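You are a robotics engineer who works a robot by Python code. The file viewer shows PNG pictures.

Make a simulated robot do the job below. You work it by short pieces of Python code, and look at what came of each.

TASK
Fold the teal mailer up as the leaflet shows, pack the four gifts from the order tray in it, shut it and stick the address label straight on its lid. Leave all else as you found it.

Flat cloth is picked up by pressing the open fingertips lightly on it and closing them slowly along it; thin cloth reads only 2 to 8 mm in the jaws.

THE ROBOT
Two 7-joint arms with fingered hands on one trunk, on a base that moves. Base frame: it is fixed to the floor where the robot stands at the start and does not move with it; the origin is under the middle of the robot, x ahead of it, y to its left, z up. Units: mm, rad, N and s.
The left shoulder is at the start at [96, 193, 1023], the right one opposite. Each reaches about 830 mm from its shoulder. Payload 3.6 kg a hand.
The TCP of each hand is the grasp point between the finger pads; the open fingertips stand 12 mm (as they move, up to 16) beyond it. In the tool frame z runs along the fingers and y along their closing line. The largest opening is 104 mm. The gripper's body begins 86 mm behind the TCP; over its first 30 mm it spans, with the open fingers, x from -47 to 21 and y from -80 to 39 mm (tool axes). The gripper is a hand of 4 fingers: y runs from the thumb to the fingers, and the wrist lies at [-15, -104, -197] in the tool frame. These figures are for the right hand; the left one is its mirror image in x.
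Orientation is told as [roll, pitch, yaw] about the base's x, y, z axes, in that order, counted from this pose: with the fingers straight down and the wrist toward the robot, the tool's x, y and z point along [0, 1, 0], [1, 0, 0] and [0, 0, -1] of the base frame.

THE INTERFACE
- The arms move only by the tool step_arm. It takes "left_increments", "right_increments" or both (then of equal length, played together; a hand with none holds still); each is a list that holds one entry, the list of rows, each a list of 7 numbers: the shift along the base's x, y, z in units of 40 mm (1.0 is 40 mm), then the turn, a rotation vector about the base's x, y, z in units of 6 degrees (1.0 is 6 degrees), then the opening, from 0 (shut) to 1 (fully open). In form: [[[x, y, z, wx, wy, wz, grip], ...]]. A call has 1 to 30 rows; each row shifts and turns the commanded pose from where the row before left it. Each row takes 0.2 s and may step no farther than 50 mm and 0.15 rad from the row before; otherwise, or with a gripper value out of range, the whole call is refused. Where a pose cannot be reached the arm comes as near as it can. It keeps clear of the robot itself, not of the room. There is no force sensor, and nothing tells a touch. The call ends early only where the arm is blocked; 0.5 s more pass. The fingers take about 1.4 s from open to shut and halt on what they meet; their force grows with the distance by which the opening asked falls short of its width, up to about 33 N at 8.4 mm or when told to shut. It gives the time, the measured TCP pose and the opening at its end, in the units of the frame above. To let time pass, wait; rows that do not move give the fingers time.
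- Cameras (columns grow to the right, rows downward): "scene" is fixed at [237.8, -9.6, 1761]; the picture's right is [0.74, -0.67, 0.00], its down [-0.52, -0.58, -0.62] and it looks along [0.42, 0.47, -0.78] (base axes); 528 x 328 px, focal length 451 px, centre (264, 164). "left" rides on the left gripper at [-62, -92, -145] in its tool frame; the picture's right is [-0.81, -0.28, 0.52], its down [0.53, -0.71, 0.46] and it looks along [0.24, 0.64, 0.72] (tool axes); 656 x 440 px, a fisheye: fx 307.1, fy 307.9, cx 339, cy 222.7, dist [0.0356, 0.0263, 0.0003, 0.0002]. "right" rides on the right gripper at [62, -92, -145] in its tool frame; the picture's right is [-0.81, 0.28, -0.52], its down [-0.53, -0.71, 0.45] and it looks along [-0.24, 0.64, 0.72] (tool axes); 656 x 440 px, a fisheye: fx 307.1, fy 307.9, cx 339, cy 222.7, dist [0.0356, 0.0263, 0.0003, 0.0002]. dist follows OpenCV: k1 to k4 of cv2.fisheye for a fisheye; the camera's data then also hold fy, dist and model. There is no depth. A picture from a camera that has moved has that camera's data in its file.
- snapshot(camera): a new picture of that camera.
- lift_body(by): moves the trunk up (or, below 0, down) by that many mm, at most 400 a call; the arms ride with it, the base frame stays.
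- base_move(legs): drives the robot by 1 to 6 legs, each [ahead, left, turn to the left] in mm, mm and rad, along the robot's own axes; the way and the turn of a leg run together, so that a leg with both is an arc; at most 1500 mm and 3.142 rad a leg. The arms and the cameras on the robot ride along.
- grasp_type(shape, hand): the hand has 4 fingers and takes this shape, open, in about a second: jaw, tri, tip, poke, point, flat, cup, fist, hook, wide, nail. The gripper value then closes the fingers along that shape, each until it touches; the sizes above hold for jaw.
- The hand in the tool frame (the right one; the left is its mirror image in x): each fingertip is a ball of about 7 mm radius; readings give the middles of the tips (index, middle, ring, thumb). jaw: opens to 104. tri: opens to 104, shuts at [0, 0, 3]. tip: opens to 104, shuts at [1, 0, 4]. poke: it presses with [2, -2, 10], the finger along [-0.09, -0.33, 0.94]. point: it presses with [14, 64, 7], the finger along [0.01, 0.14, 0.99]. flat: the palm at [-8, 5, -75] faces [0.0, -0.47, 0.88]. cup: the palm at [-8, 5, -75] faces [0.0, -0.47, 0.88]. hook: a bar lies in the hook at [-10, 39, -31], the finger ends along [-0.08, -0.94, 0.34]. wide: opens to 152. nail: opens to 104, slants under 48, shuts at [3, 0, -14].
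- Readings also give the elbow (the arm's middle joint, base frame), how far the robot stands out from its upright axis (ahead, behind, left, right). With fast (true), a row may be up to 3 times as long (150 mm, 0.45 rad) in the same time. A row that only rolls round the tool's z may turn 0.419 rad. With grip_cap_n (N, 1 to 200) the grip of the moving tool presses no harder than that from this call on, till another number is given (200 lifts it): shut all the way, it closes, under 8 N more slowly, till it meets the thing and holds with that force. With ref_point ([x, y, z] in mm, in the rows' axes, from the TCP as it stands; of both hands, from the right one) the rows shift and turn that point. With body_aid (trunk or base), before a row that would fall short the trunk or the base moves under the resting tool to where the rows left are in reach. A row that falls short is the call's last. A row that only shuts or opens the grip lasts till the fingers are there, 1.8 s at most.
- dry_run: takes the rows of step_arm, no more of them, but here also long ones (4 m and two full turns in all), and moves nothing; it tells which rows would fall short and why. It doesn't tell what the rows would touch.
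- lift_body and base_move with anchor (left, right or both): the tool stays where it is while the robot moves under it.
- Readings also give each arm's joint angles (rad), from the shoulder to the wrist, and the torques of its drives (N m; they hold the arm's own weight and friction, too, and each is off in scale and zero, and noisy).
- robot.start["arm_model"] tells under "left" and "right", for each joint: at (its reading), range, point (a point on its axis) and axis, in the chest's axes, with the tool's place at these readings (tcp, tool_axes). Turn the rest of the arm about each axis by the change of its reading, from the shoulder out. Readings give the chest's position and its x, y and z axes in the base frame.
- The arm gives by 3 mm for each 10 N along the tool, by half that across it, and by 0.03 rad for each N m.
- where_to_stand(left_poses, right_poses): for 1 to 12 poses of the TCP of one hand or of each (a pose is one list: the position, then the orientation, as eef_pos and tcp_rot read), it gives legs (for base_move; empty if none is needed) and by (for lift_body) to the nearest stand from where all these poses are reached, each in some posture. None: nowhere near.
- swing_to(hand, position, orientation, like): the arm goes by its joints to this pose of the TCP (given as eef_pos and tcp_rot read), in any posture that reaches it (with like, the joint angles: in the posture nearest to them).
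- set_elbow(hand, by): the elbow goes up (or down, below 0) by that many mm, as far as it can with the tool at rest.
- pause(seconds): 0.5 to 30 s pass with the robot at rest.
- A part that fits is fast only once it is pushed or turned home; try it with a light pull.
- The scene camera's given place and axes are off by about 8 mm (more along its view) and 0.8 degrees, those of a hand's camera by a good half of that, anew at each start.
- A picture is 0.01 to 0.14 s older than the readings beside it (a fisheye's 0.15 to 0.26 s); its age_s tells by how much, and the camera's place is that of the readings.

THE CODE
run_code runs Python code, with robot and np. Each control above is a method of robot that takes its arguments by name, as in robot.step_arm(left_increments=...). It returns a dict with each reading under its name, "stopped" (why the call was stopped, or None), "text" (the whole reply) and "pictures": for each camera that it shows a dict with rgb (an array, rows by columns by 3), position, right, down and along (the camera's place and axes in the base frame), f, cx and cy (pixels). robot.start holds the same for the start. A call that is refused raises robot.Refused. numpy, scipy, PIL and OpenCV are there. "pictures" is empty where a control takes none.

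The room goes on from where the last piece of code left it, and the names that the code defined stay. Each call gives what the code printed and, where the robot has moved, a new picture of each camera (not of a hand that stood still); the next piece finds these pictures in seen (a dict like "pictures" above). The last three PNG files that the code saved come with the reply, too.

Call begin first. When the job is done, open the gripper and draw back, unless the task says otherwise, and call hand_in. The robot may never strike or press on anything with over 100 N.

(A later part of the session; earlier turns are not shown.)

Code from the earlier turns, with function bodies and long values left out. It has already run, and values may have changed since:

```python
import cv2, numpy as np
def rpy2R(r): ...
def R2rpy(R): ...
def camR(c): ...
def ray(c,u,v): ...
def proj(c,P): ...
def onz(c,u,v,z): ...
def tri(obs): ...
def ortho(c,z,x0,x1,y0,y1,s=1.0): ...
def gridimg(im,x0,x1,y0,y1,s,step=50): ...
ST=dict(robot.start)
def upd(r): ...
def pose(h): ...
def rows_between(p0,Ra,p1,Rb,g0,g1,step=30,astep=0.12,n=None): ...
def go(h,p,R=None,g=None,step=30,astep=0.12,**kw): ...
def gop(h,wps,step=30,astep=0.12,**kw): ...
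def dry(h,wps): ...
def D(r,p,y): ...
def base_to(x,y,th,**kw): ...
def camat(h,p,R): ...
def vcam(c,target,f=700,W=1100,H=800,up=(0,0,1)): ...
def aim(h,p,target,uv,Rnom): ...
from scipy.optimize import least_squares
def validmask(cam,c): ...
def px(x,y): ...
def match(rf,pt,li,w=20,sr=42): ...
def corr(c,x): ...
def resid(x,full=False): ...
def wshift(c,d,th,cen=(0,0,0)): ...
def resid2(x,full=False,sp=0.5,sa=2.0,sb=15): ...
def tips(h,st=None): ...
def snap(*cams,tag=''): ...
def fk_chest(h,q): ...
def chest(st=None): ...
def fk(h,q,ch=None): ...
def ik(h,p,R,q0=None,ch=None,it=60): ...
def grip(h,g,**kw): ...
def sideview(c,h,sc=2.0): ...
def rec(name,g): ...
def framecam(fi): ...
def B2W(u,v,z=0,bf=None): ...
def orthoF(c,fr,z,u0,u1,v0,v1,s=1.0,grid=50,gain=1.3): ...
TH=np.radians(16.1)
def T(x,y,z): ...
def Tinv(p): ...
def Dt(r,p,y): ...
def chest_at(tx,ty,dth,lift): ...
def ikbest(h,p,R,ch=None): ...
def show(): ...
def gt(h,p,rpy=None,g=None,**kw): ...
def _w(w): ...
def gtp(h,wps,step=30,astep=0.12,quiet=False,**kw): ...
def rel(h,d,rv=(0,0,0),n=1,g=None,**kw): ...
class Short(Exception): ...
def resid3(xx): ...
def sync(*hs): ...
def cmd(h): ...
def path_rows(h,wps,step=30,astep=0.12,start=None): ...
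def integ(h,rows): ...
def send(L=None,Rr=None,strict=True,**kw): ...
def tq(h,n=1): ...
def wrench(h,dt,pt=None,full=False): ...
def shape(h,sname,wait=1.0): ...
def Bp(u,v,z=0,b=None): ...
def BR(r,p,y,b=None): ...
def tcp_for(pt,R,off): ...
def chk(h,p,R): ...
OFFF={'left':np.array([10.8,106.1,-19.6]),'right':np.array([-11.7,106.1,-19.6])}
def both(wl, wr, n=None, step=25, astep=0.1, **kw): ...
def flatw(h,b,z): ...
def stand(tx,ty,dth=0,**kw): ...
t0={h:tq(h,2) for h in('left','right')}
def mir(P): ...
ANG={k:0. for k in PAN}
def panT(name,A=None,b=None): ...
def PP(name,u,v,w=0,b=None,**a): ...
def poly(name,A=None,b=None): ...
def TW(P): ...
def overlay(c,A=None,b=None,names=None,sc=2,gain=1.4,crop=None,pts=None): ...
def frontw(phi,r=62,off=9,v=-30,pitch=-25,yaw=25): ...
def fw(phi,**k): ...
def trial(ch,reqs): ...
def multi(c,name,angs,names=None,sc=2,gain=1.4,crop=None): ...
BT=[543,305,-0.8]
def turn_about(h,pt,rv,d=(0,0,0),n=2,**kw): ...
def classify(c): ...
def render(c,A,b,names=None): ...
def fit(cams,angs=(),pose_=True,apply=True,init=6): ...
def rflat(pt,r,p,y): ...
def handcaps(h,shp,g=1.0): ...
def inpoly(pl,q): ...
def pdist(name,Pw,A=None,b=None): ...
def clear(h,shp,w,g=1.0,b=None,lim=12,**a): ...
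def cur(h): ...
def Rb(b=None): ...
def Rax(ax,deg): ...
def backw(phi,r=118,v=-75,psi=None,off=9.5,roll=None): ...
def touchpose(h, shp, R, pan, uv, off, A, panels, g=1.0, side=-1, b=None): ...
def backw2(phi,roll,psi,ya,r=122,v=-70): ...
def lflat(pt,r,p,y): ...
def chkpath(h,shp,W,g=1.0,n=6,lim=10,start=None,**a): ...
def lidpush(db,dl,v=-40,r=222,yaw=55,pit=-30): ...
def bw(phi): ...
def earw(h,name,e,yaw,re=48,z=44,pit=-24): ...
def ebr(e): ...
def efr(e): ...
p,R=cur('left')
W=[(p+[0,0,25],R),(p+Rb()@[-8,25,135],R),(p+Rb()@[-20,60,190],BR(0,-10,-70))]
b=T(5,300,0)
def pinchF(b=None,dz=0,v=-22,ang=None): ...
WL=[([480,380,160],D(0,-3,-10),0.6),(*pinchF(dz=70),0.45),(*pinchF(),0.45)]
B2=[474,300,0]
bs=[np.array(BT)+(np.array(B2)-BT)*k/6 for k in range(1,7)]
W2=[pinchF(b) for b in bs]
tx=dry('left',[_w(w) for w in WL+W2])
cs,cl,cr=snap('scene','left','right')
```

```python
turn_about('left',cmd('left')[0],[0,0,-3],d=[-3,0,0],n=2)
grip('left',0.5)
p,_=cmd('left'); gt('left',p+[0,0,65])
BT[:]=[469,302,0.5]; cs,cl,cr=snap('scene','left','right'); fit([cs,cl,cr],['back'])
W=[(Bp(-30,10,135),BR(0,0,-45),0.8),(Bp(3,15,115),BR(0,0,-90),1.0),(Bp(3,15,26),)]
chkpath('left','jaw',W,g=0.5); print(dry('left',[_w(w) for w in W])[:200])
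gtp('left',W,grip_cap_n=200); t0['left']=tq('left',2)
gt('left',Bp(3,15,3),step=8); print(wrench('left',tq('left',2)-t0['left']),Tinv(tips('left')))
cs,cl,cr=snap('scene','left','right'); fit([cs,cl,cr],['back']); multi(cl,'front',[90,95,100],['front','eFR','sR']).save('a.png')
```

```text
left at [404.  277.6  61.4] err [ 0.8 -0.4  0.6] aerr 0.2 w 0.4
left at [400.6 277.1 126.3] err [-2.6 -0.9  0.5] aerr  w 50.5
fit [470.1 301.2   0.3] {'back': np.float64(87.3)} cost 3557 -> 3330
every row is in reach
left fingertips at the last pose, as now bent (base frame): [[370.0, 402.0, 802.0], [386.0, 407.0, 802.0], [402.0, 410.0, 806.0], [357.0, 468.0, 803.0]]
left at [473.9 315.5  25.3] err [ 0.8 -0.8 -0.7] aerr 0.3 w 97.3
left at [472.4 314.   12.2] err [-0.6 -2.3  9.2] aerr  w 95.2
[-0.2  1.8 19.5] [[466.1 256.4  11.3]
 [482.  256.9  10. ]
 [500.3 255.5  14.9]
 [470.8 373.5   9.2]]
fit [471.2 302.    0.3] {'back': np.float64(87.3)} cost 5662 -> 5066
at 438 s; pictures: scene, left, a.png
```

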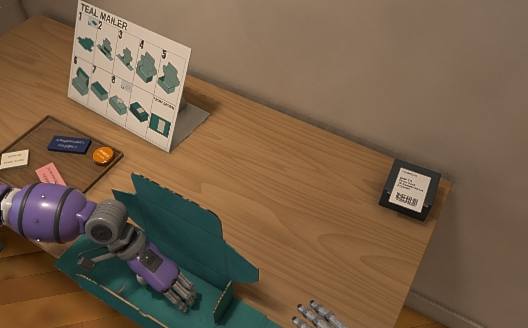

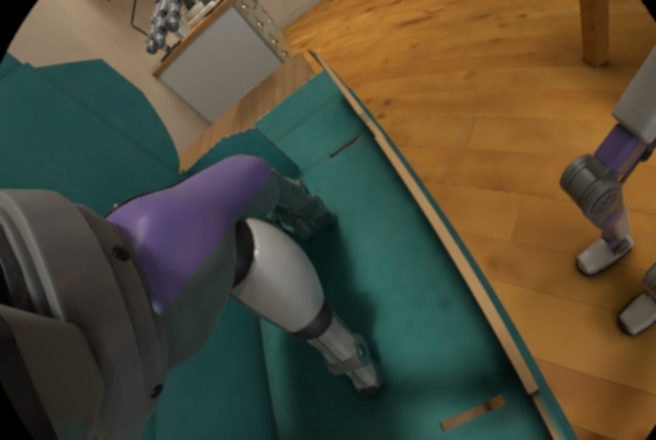

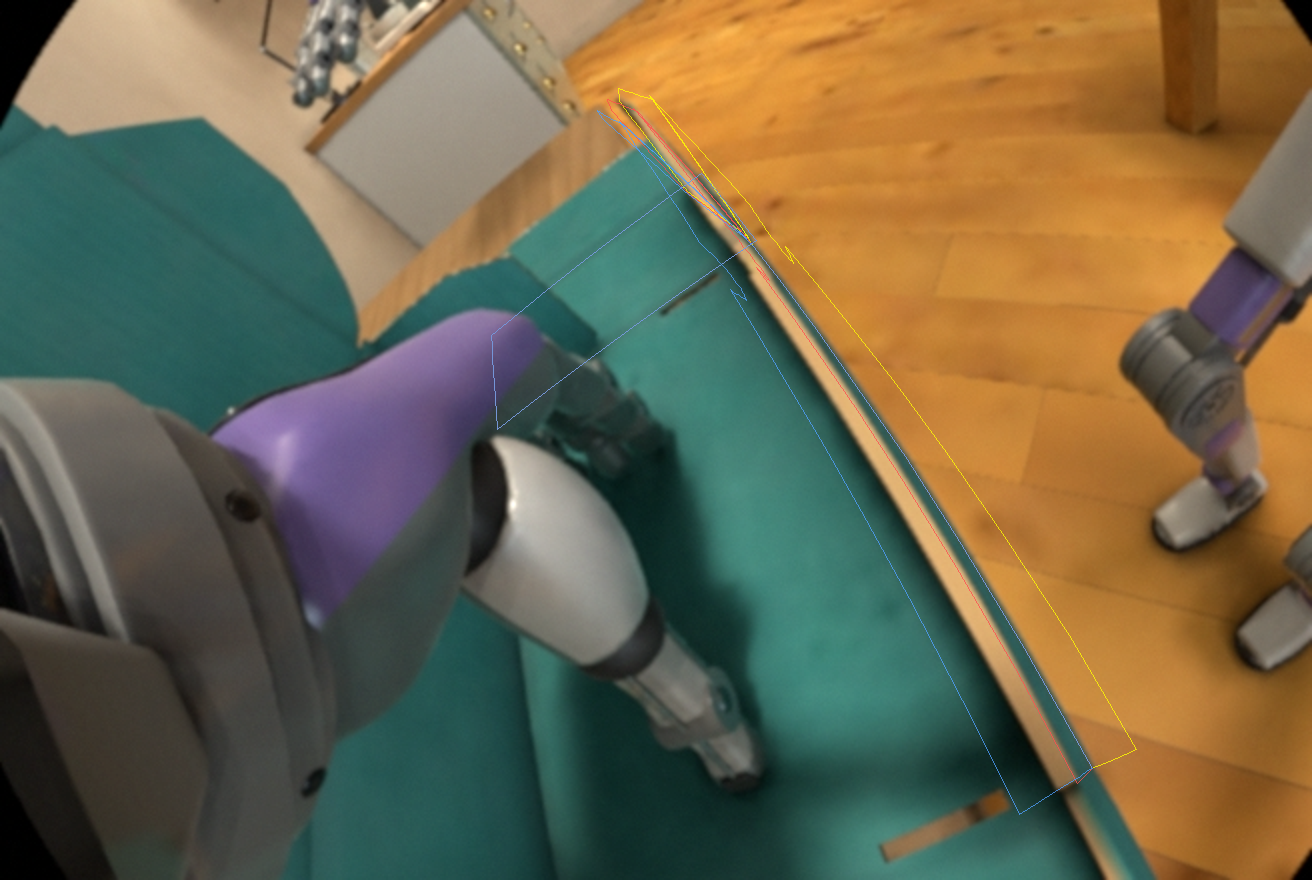

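```python
BT[:]=[470.5,301.5,0.3]; ANG['front']=95.5
EF={0:(62,42),35:(70,45),60:(80,48),90:(90,44),122:(96,40)}
def efr(e):
    ks=sorted(EF); return earw('right','eFR',e,*[float(np.interp(e,ks,[EF[k][i] for k in ks])) for i in range(2)],z=32,pit=-21)
w0=efr(0); W=[rflat(Bp(-60,-250,140),0,-18,65),rflat(Bp(-125,-200,60),0,-21,62),(w0[0]+Rb()@[-14,0,0],w0[1])]
chkpath('right','flat',W); W2=[efr(e) for e in(0,15,30,45,60,75,90,105,120)]
for e in(45,90,120): print(clear('right','flat',efr(e),eFR=e))
tx=dry('right',[_w(w) for w in W+W2]); print(tx[:300])
if 'every row' in tx:
    gtp('right',W); gtp('right',W2[:4],step=6,astep=0.06)
    cl,cr=snap('left','right'); overlay(cl,dict(ANG,eFR=45)).save('a.png')
```

```text
{'eFR': '0 ring'}
{'eFR': '-0 middle', 'eBR': '11 ring'}
{'front': '9 index', 'eFR': '0 middle', 'eBR': '8 ring'}
every row is in reach
right fingertips at the last pose, as now bent (base frame): [[347.0, 294.0, 809.0], [364.0, 313.0, 808.0], [388.0, 313.0, 810.0], [336.0, 242.0, 817.0]]
right at [309.3  68.5 -22.3] err [ 0.1  0.6 -1. ] aerr 0.3 w 0.1
right at [387.6  62.  -25.8] err [0.1 1.7 0.1] aerr 1.7 w 0.1
at 446 s; pictures: scene, right, left, a.png
```

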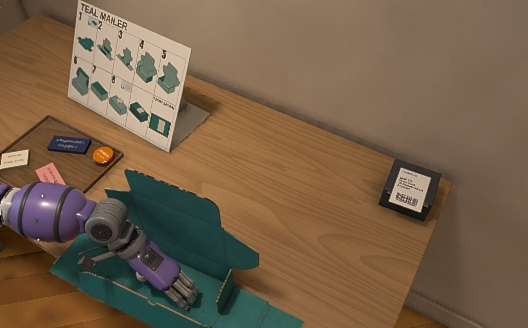

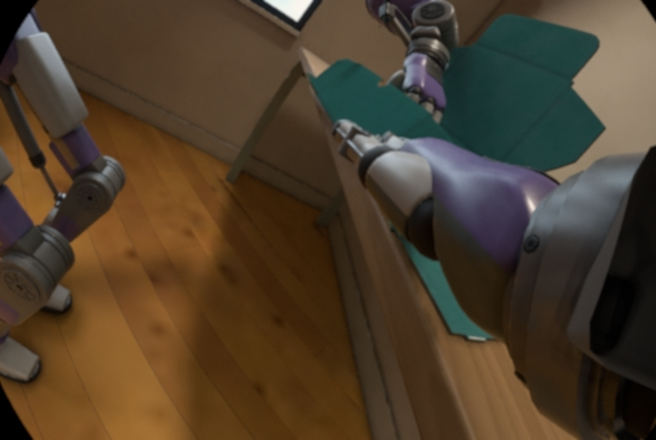

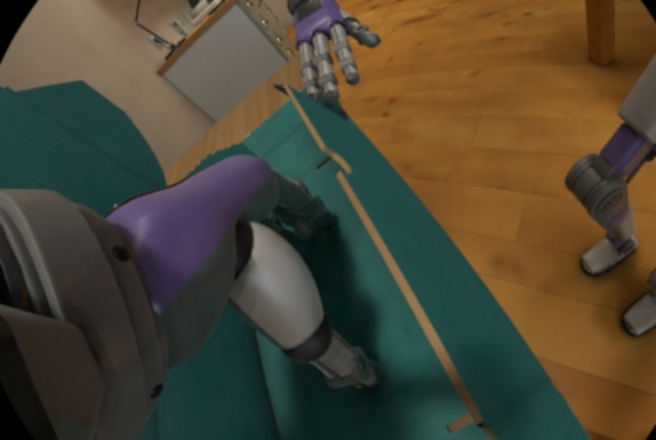

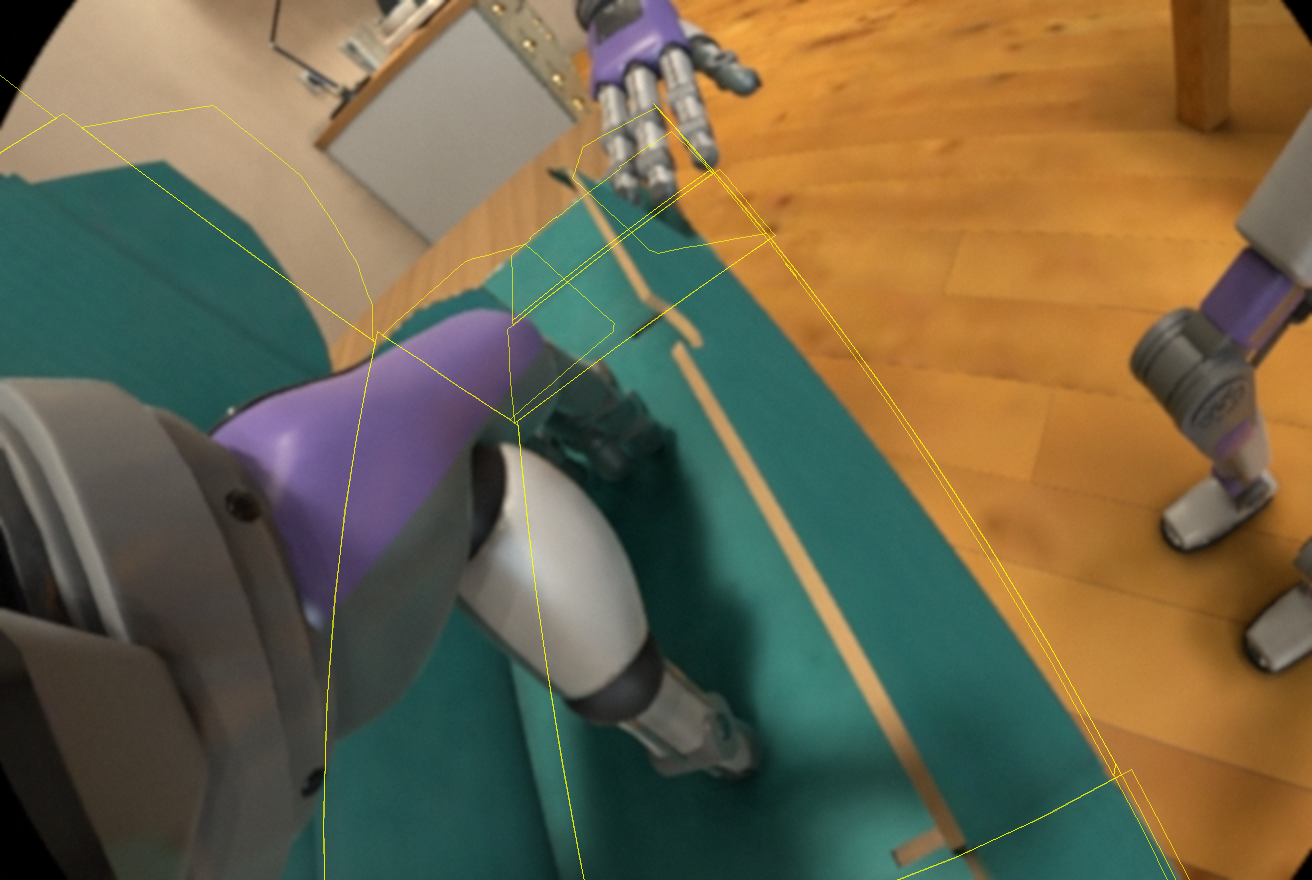

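```python
gtp('right',[W2[1],W[2],rflat(Bp(-115,-230,50),0,-21,70),rflat(Bp(-40,-250,70),0,-20,85)],step=15)
BT[:]=[480,303,3]; cs,cl,cr=snap('scene','left','right'); fit([cs,cl,cr],['back']); multi(cl,'front',[90,95,100,105],['front','eFR','sR']).save('a.png'); multi(cr,'front',[90,95,100,105],['front','eFR','sR']).save('b.png')
```

```text
right at [411.6 -39.3  12.7] err [-0.9  1.1 -2.6] aerr 0.3 w 0.1
fit [489.4 307.5   4.5] {'back': np.float64(89.2)} cost 11256 -> 8511
at 452 s; pictures: scene, right, a.png, b.png
```

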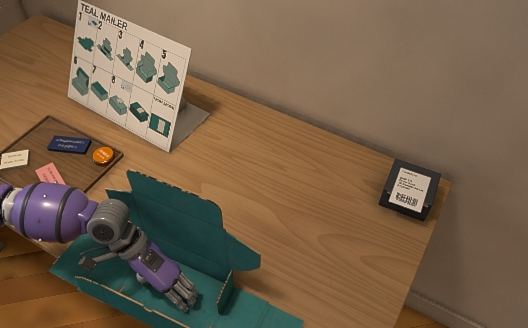

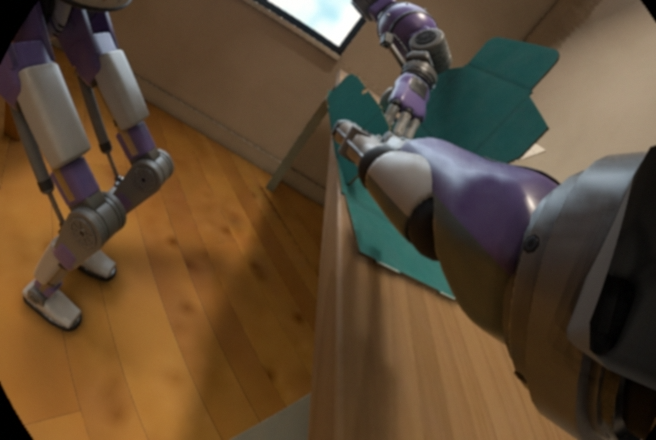

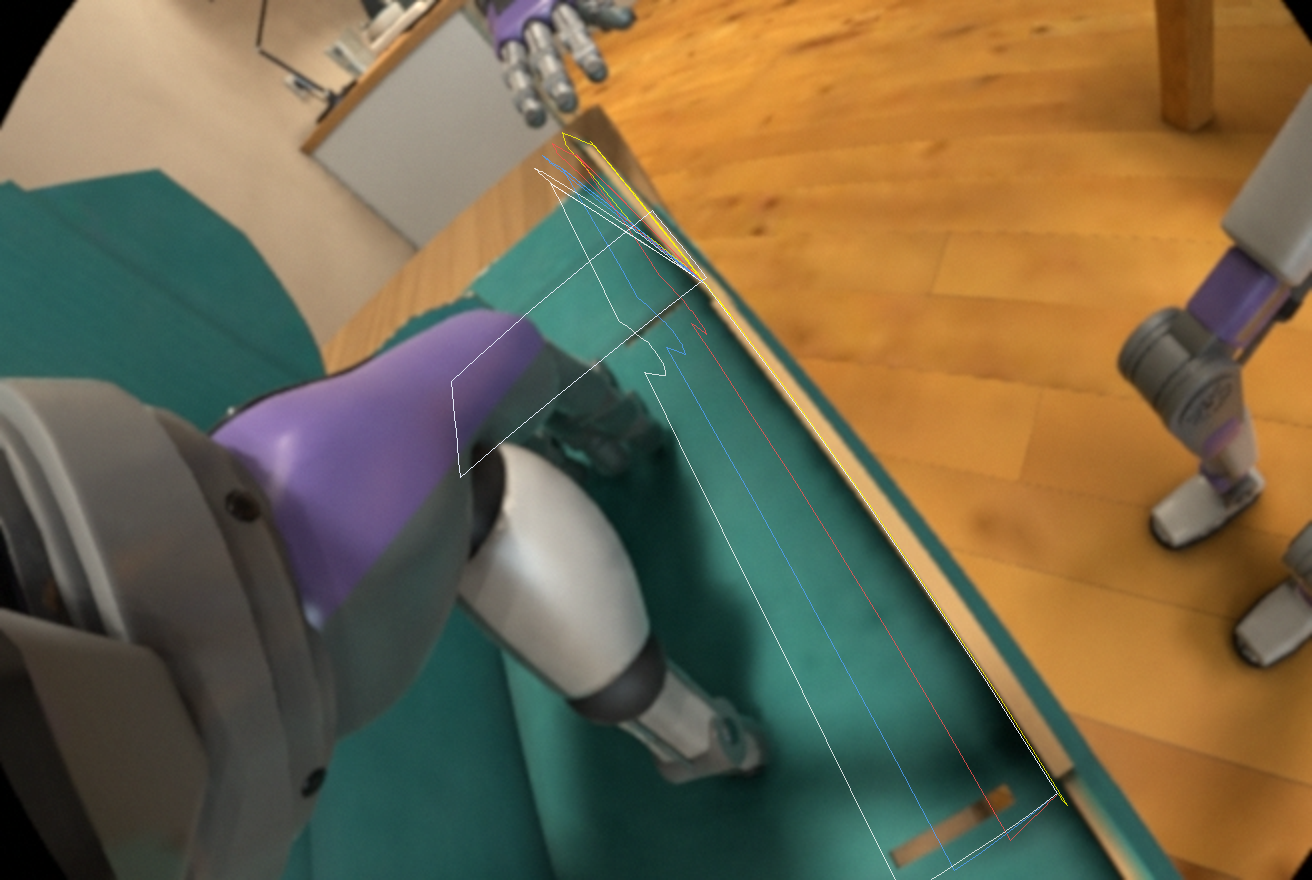

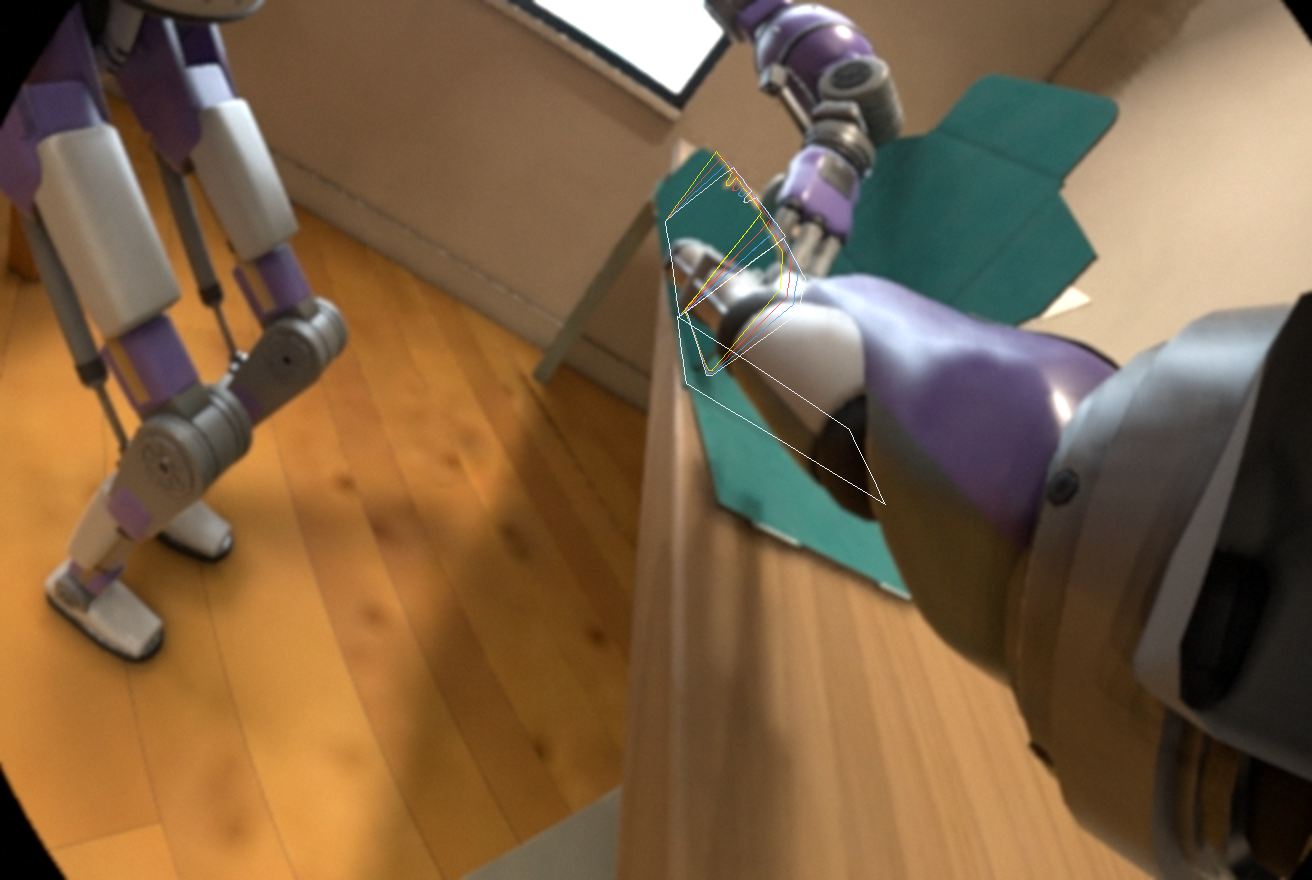

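```python
def locate(obs_,angs=(),pose_=True,apply=True):
    # obs_: (cam, px,py, panel,u,v,w)
    def un(z):
        b=list(BT);A=dict(ANG);k=0
        if pose_: b=[BT[0]+z[0],BT[1]+z[1],BT[2]+z[2]];k=3
        for i,n in enumerate(angs): A[n]=ANG[n]+z[k+i]
        return A,b
    def res(z):
        A,b=un(z); o=[]
        for c,px_,py_,pan,u,v,w in obs_:
            R,t=panT(pan,A,b); o+=list(proj(c,TW(R@np.array([u,v,w],float)+t))-[px_,py_])
        return np.r_[o,z*0.01]
    s_=least_squares(res,np.zeros(3*pose_+len(angs))); A,b=un(s_.x)
    print('loc',np.round(b,1),{k:round(float(A[k]),1) for k in angs},'res',np.round(s_.fun[:2*len(obs_)],1))
    if apply: BT[:]=b; ANG.update(A)
def H(v,sc=2): return (v+0.5)/sc-0.5
locate([(cl,H(653),H(323),'base',-40.5,-112,1.5),(cl,H(952),H(825),'base',-40.5,112,1.5),(cl,H(1063),H(774),'front',-159,115,0)],['front'])
def classify(c):
    im=cv2.GaussianBlur(c['rgb'].astype(np.float32),(0,0),0.6); r,g,b=im[...,0],im[...,1],im[...,2]
    t=(g-r)/(g+r+12)
    teal=(t>0.13)&(g>b*0.9); wood=(t<-0.10)&(g>b*1.15)
    k=np.ones((5,5),np.uint8); T8=teal.astype(np.uint8)
    w=(teal|wood|((cv2.dilate(T8,k)>0)&(cv2.dilate(wood.astype(np.uint8),k)>0))).astype(np.float32)
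    n=19 if c.get('model') else 5
    thin=(cv2.morphologyEx(T8,cv2.MORPH_CLOSE,cv2.getStructuringElement(cv2.MORPH_ELLIPSE,(n,n)))>0)&~teal
    w[cv2.dilate(thin.astype(np.uint8),np.ones((3,3),np.uint8))>0]=0
    return np.clip((t+0.13)/0.30,0,1),w
fit([cs],['back'],apply=False); fit([cs,cl],['back'],apply=False); overlay(cl).save('a.png')
```

```text
loc [481.2 304.9   5.6] {'front': 96.3} res [-0.8 -1.2  0.5  1.  -0.2 -0.3]
fit [482.7 304.6   5.7] {'back': np.float64(88.0)} cost 1111 -> 585
fit [480.4 305.7   5.5] {'back': np.float64(87.7)} cost 1895 -> 1327
at 452 s; pictures: a.png
```

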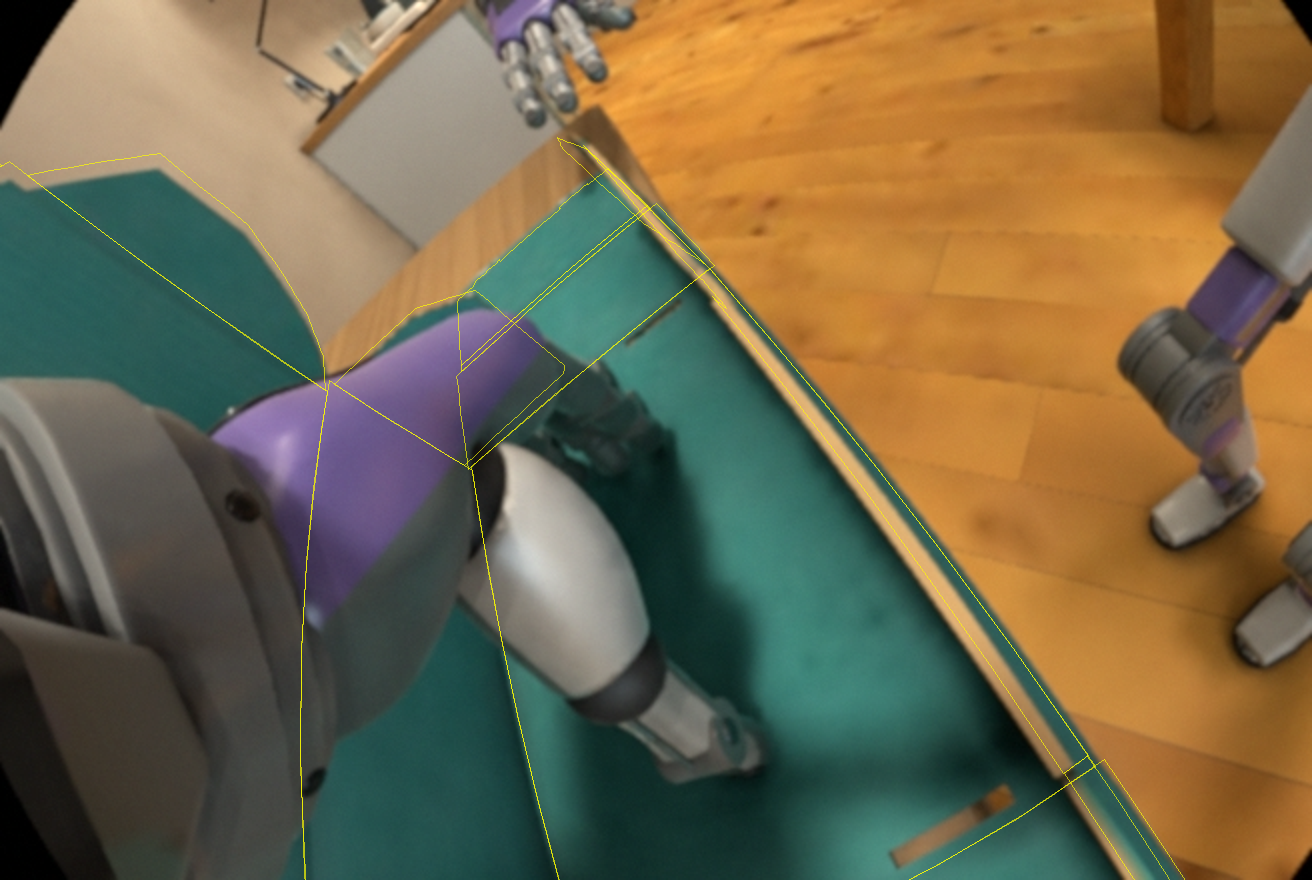

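```python
ANG['back']=88; ANG['eFR']=8
def nudge(f,re=42,z=55):
    A=dict(ANG);A['front']=f; A['eFR']=4
    return touchpose('right','flat',BR(0,-22,98),'eFR',(-(75.5+z),-(115+re)),OFFF['right'],A,['eFR'],side=1)
w0=nudge(96); W=[rflat(Bp(-15,-240,60),0,-22,95),(w0[0]+Rb()@[12,0,0],w0[1])]; W2=[nudge(f) for f in(96,89,82)]
chkpath('right','flat',W); print([clear('right','flat',w,front=f) for w,f in zip(W2,(96,89,82))])
tx=dry('right',[_w(w) for w in W+W2]); print(tx[:300])
if 'every row' in tx:
    gtp('right',W); gtp('right',W2,step=4); c1=snap('left'); multi(c1,'front',[80,85,90,95],['front','eFR']).save('a.png')
    gtp('right',[W[1]],step=10); cl=snap('left'); multi(cl,'front',[80,85,90,95],['front','eFR']).save('b.png')
```

```text
seg 1 {'eFR': '7 index'}
[{'eFR': '-4 index'}, {'eFR': '-4 index'}, {'eFR': '-4 index'}]
every row is in reach
right fingertips at the last pose, as now bent (base frame): [[372.0, 244.0, 840.0], [387.0, 265.0, 839.0], [411.0, 267.0, 840.0], [369.0, 191.0, 847.0]]
right at [481.5  58.2  -5.5] err [-0.3  1.   0.2] aerr 0.3 w 0.1
right at [456.8  54.5   3.3] err [ 0.3 -0.3  1.1] aerr 0.1 w 0.1
right at [481.5  58.   -6. ] err [-0.3  0.7 -0.3] aerr 0.3 w 96.0
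at 460 s; pictures: scene, right, a.png, b.png
```

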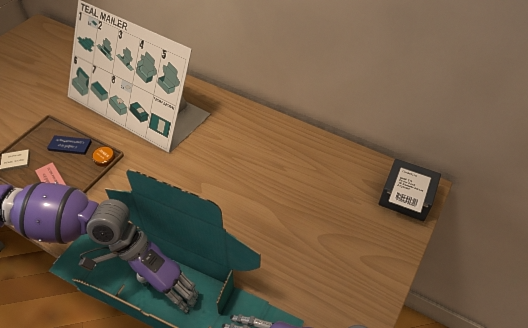

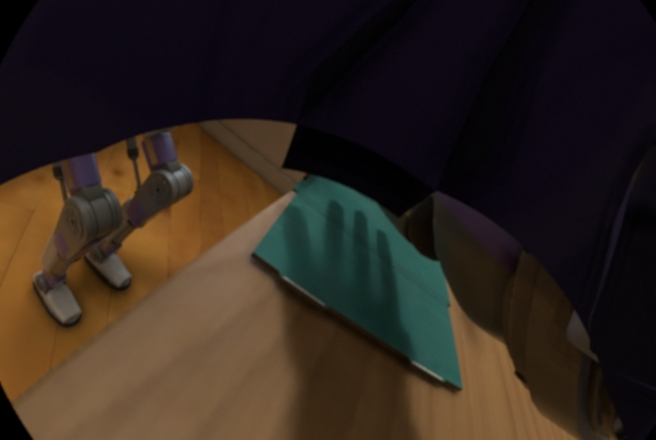

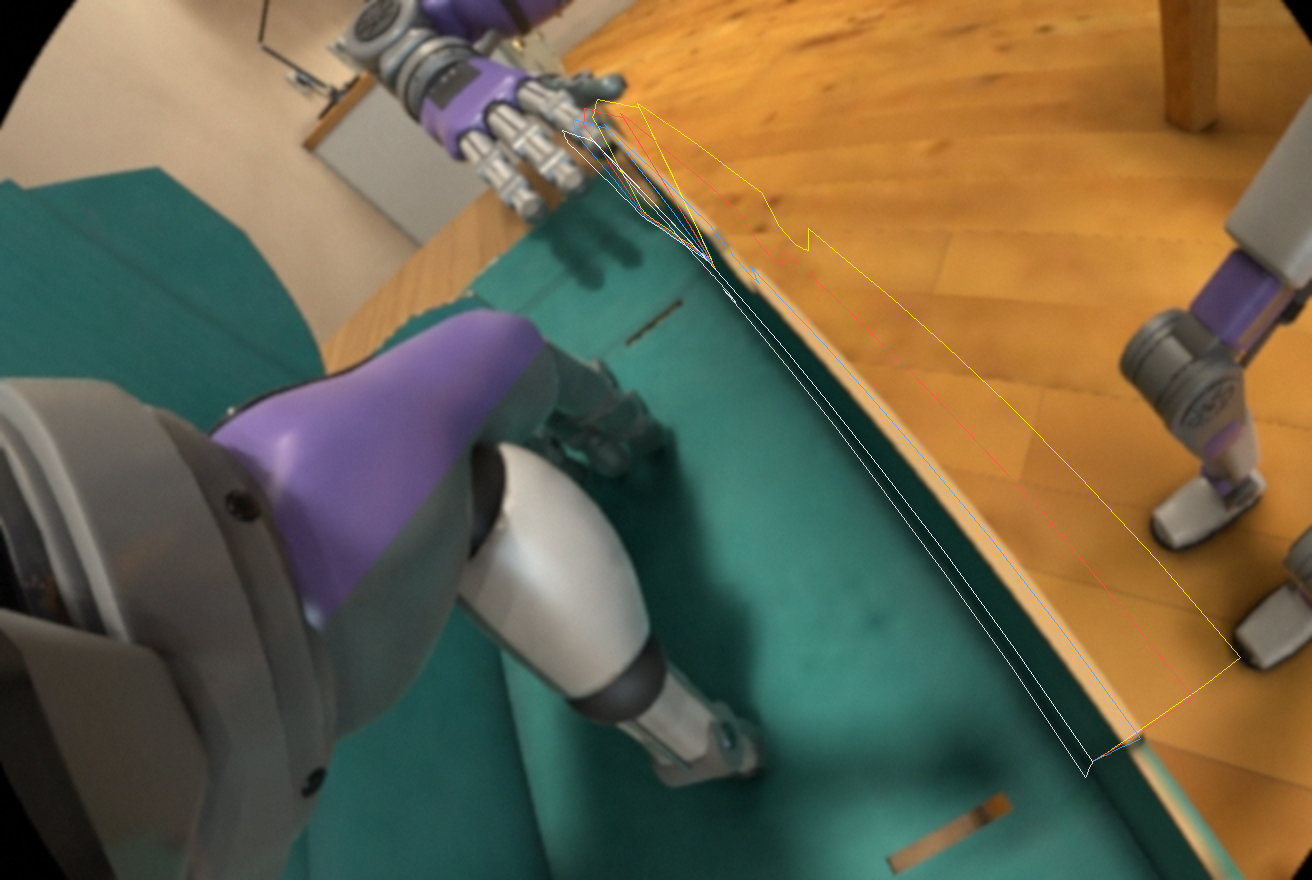

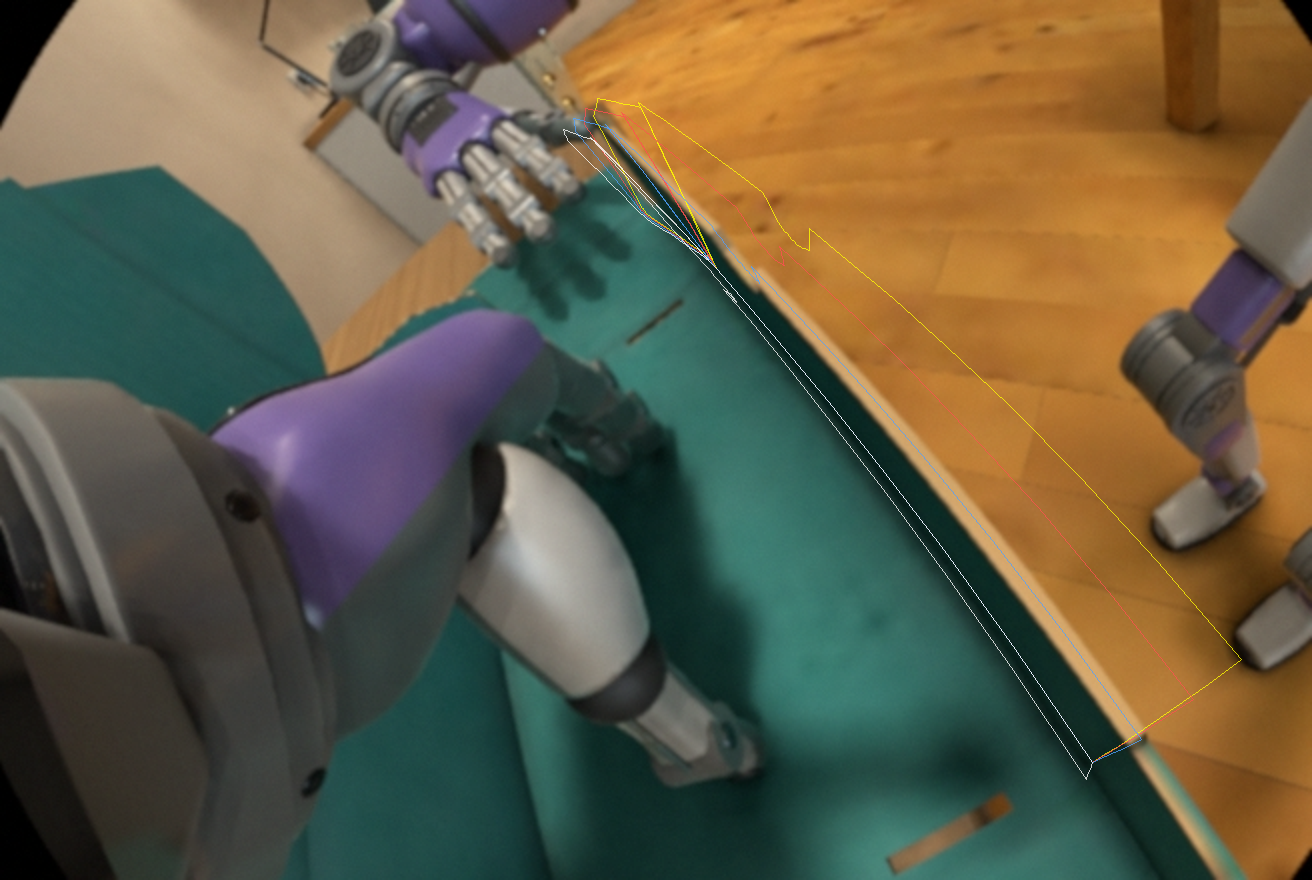

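```python
gtp('right',[nudge(82),nudge(78.5)],step=5); gtp('right',[W[1],rflat(Bp(-20,-245,60),0,-22,88)],step=15)
ANG.update(front=87,eFR=-2)
EF={0:(60,42),35:(68,46),60:(80,50),90:(90,46),122:(96,42)}
def efr(e):
    ks=sorted(EF); return earw('right','eFR',e,*[float(np.interp(e,ks,[EF[k][i] for k in ks])) for i in range(2)],z=float(np.interp(e,[0,60,100],[19,22,34])),pit=-20)
w0=efr(-2); W=[rflat(Bp(-120,-235,50),0,-21,70),(w0[0]+Rb()@[-14,0,0],w0[1])]
chkpath('right','flat',W); W2=[efr(e) for e in(0,13,27,40,60,75,90,105,120)]
for e in(0,45,90,120): print(clear('right','flat',efr(e),eFR=e))
tx=dry('right',[_w(w) for w in W+W2]); print(tx[:300])
if 'every row' in tx:
    gtp('right',W); cl=snap('left'); overlay(cl).save('b.png'); gtp('right',W2[:4],step=6,astep=0.06)
    cl,cr=snap('left','right'); overlay(cl,dict(ANG,eFR=40)).save('a.png')
```

```text
right at [452.9  54.    3.6] err [ 0.2 -0.4 -0. ] aerr 0.1 w 0.1
right at [477.8 -32.1   3.2] err [-1.3  0.4  1.1] aerr 0.4 w 95.9
{'eFR': '0 ring', 'sR': '11 ring'}
{'eFR': '0 ring'}
{'eFR': '-0 middle'}
{'front': '11 index', 'eFR': '-0 middle', 'eBR': '11 ring'}
every row is in reach
right fingertips at the last pose, as now bent (base frame): [[365.0, 299.0, 817.0], [380.0, 319.0, 816.0], [404.0, 320.0, 818.0], [360.0, 246.0, 826.0]]
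right at [331.6  58.8 -36.3] err [-1.6  0.3 -0.3] aerr 0.1 w 95.9
right at [406.   54.6 -33.5] err [-1.6 -0.  -1.9] aerr 0.6 w 95.9
at 474 s; pictures: scene, right, b.png, a.png
```

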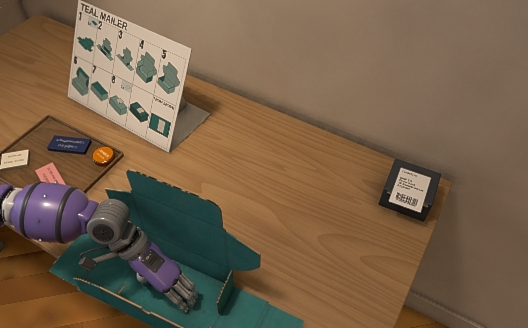

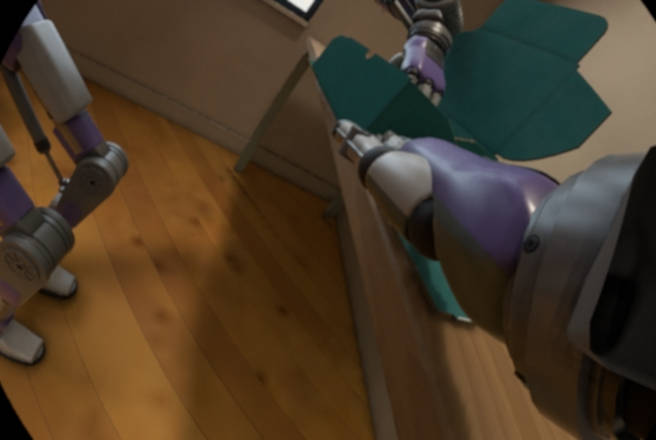

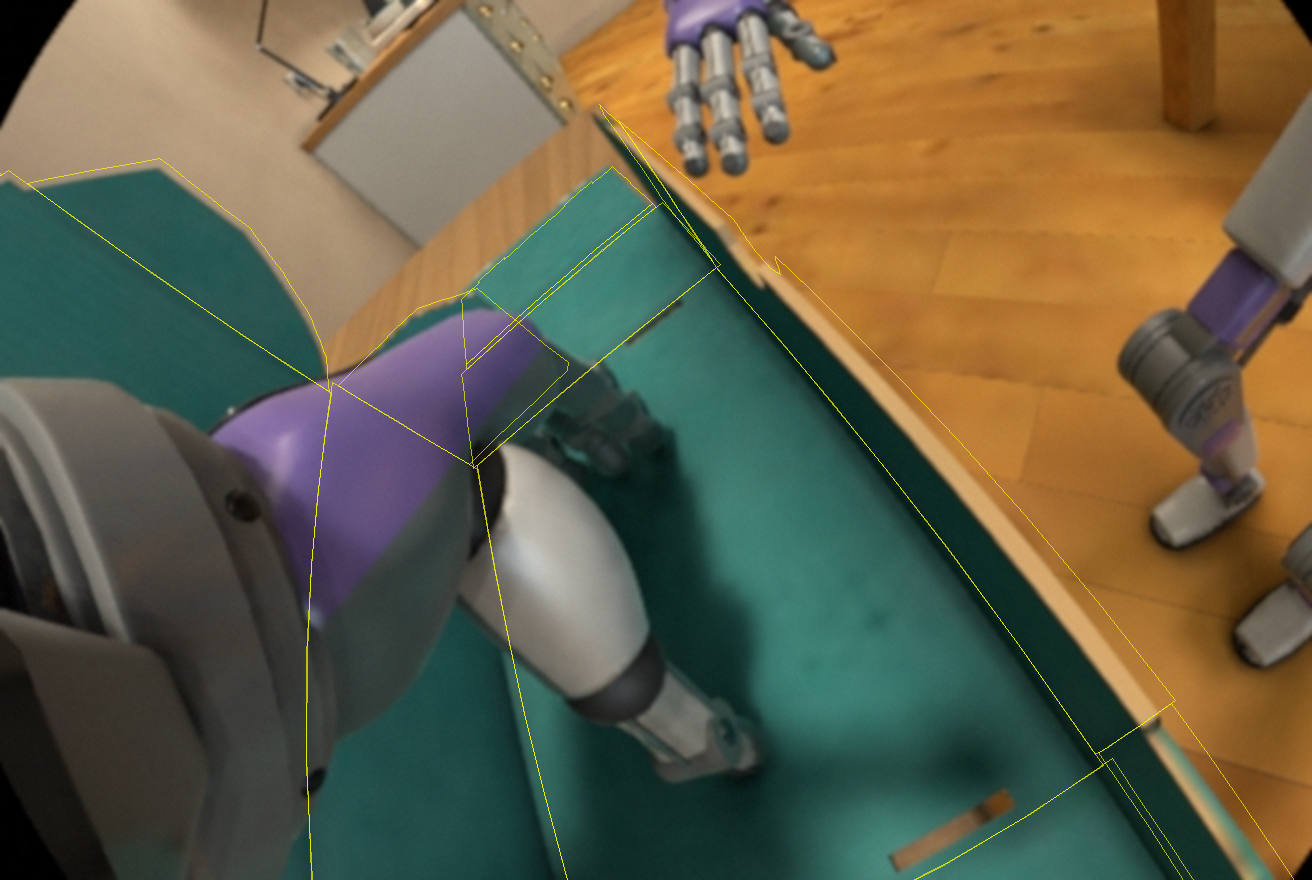

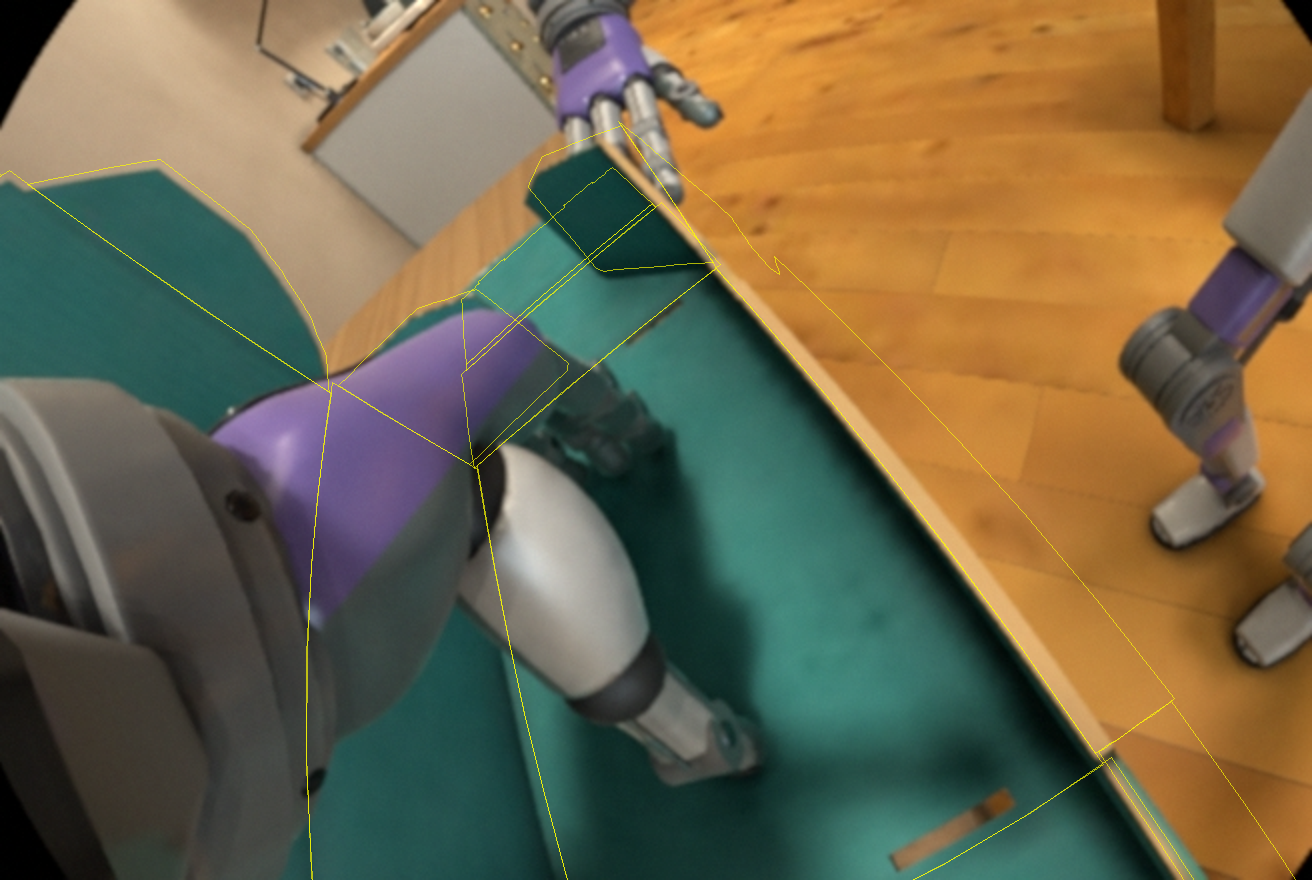

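```python
ANG['front']=90
def efr(e):
    ks=sorted(EF); return earw('right','eFR',e,*[float(np.interp(e,ks,[EF[k][i] for k in ks])) for i in range(2)],z=22,pit=-20)
gtp('right',[efr(e) for e in(55,70,85,100,112,120)],step=7,astep=0.06); upd(robot.pause(seconds=4))
cl=snap('left'); overlay(cl,dict(ANG,eFR=120)).save('a.png')
gtp('right',[efr(e) for e in(105,90,75)]+[rflat(Bp(-30,-190,40),0,-20,85),rflat(Bp(-20,-230,110),0,-15,80)],step=12,astep=0.08)
ANG['eFR']=88; cs,cl,cr=snap('scene','left','right'); overlay(cl).save('b.png'); overlay(cs,sc=5,crop=(80,200,320,328)).save('c.png')
```

```text
right at [463.4 106.2 -32.5] err [ 0.  -0.7 -0.8] aerr 0.2 w 95.9
right at [463.2 -20.1  62.1] err [-1.3  2.  -1.5] aerr 0.4 w 0.0
at 489 s; pictures: scene, right, a.png, b.png, c.png
```

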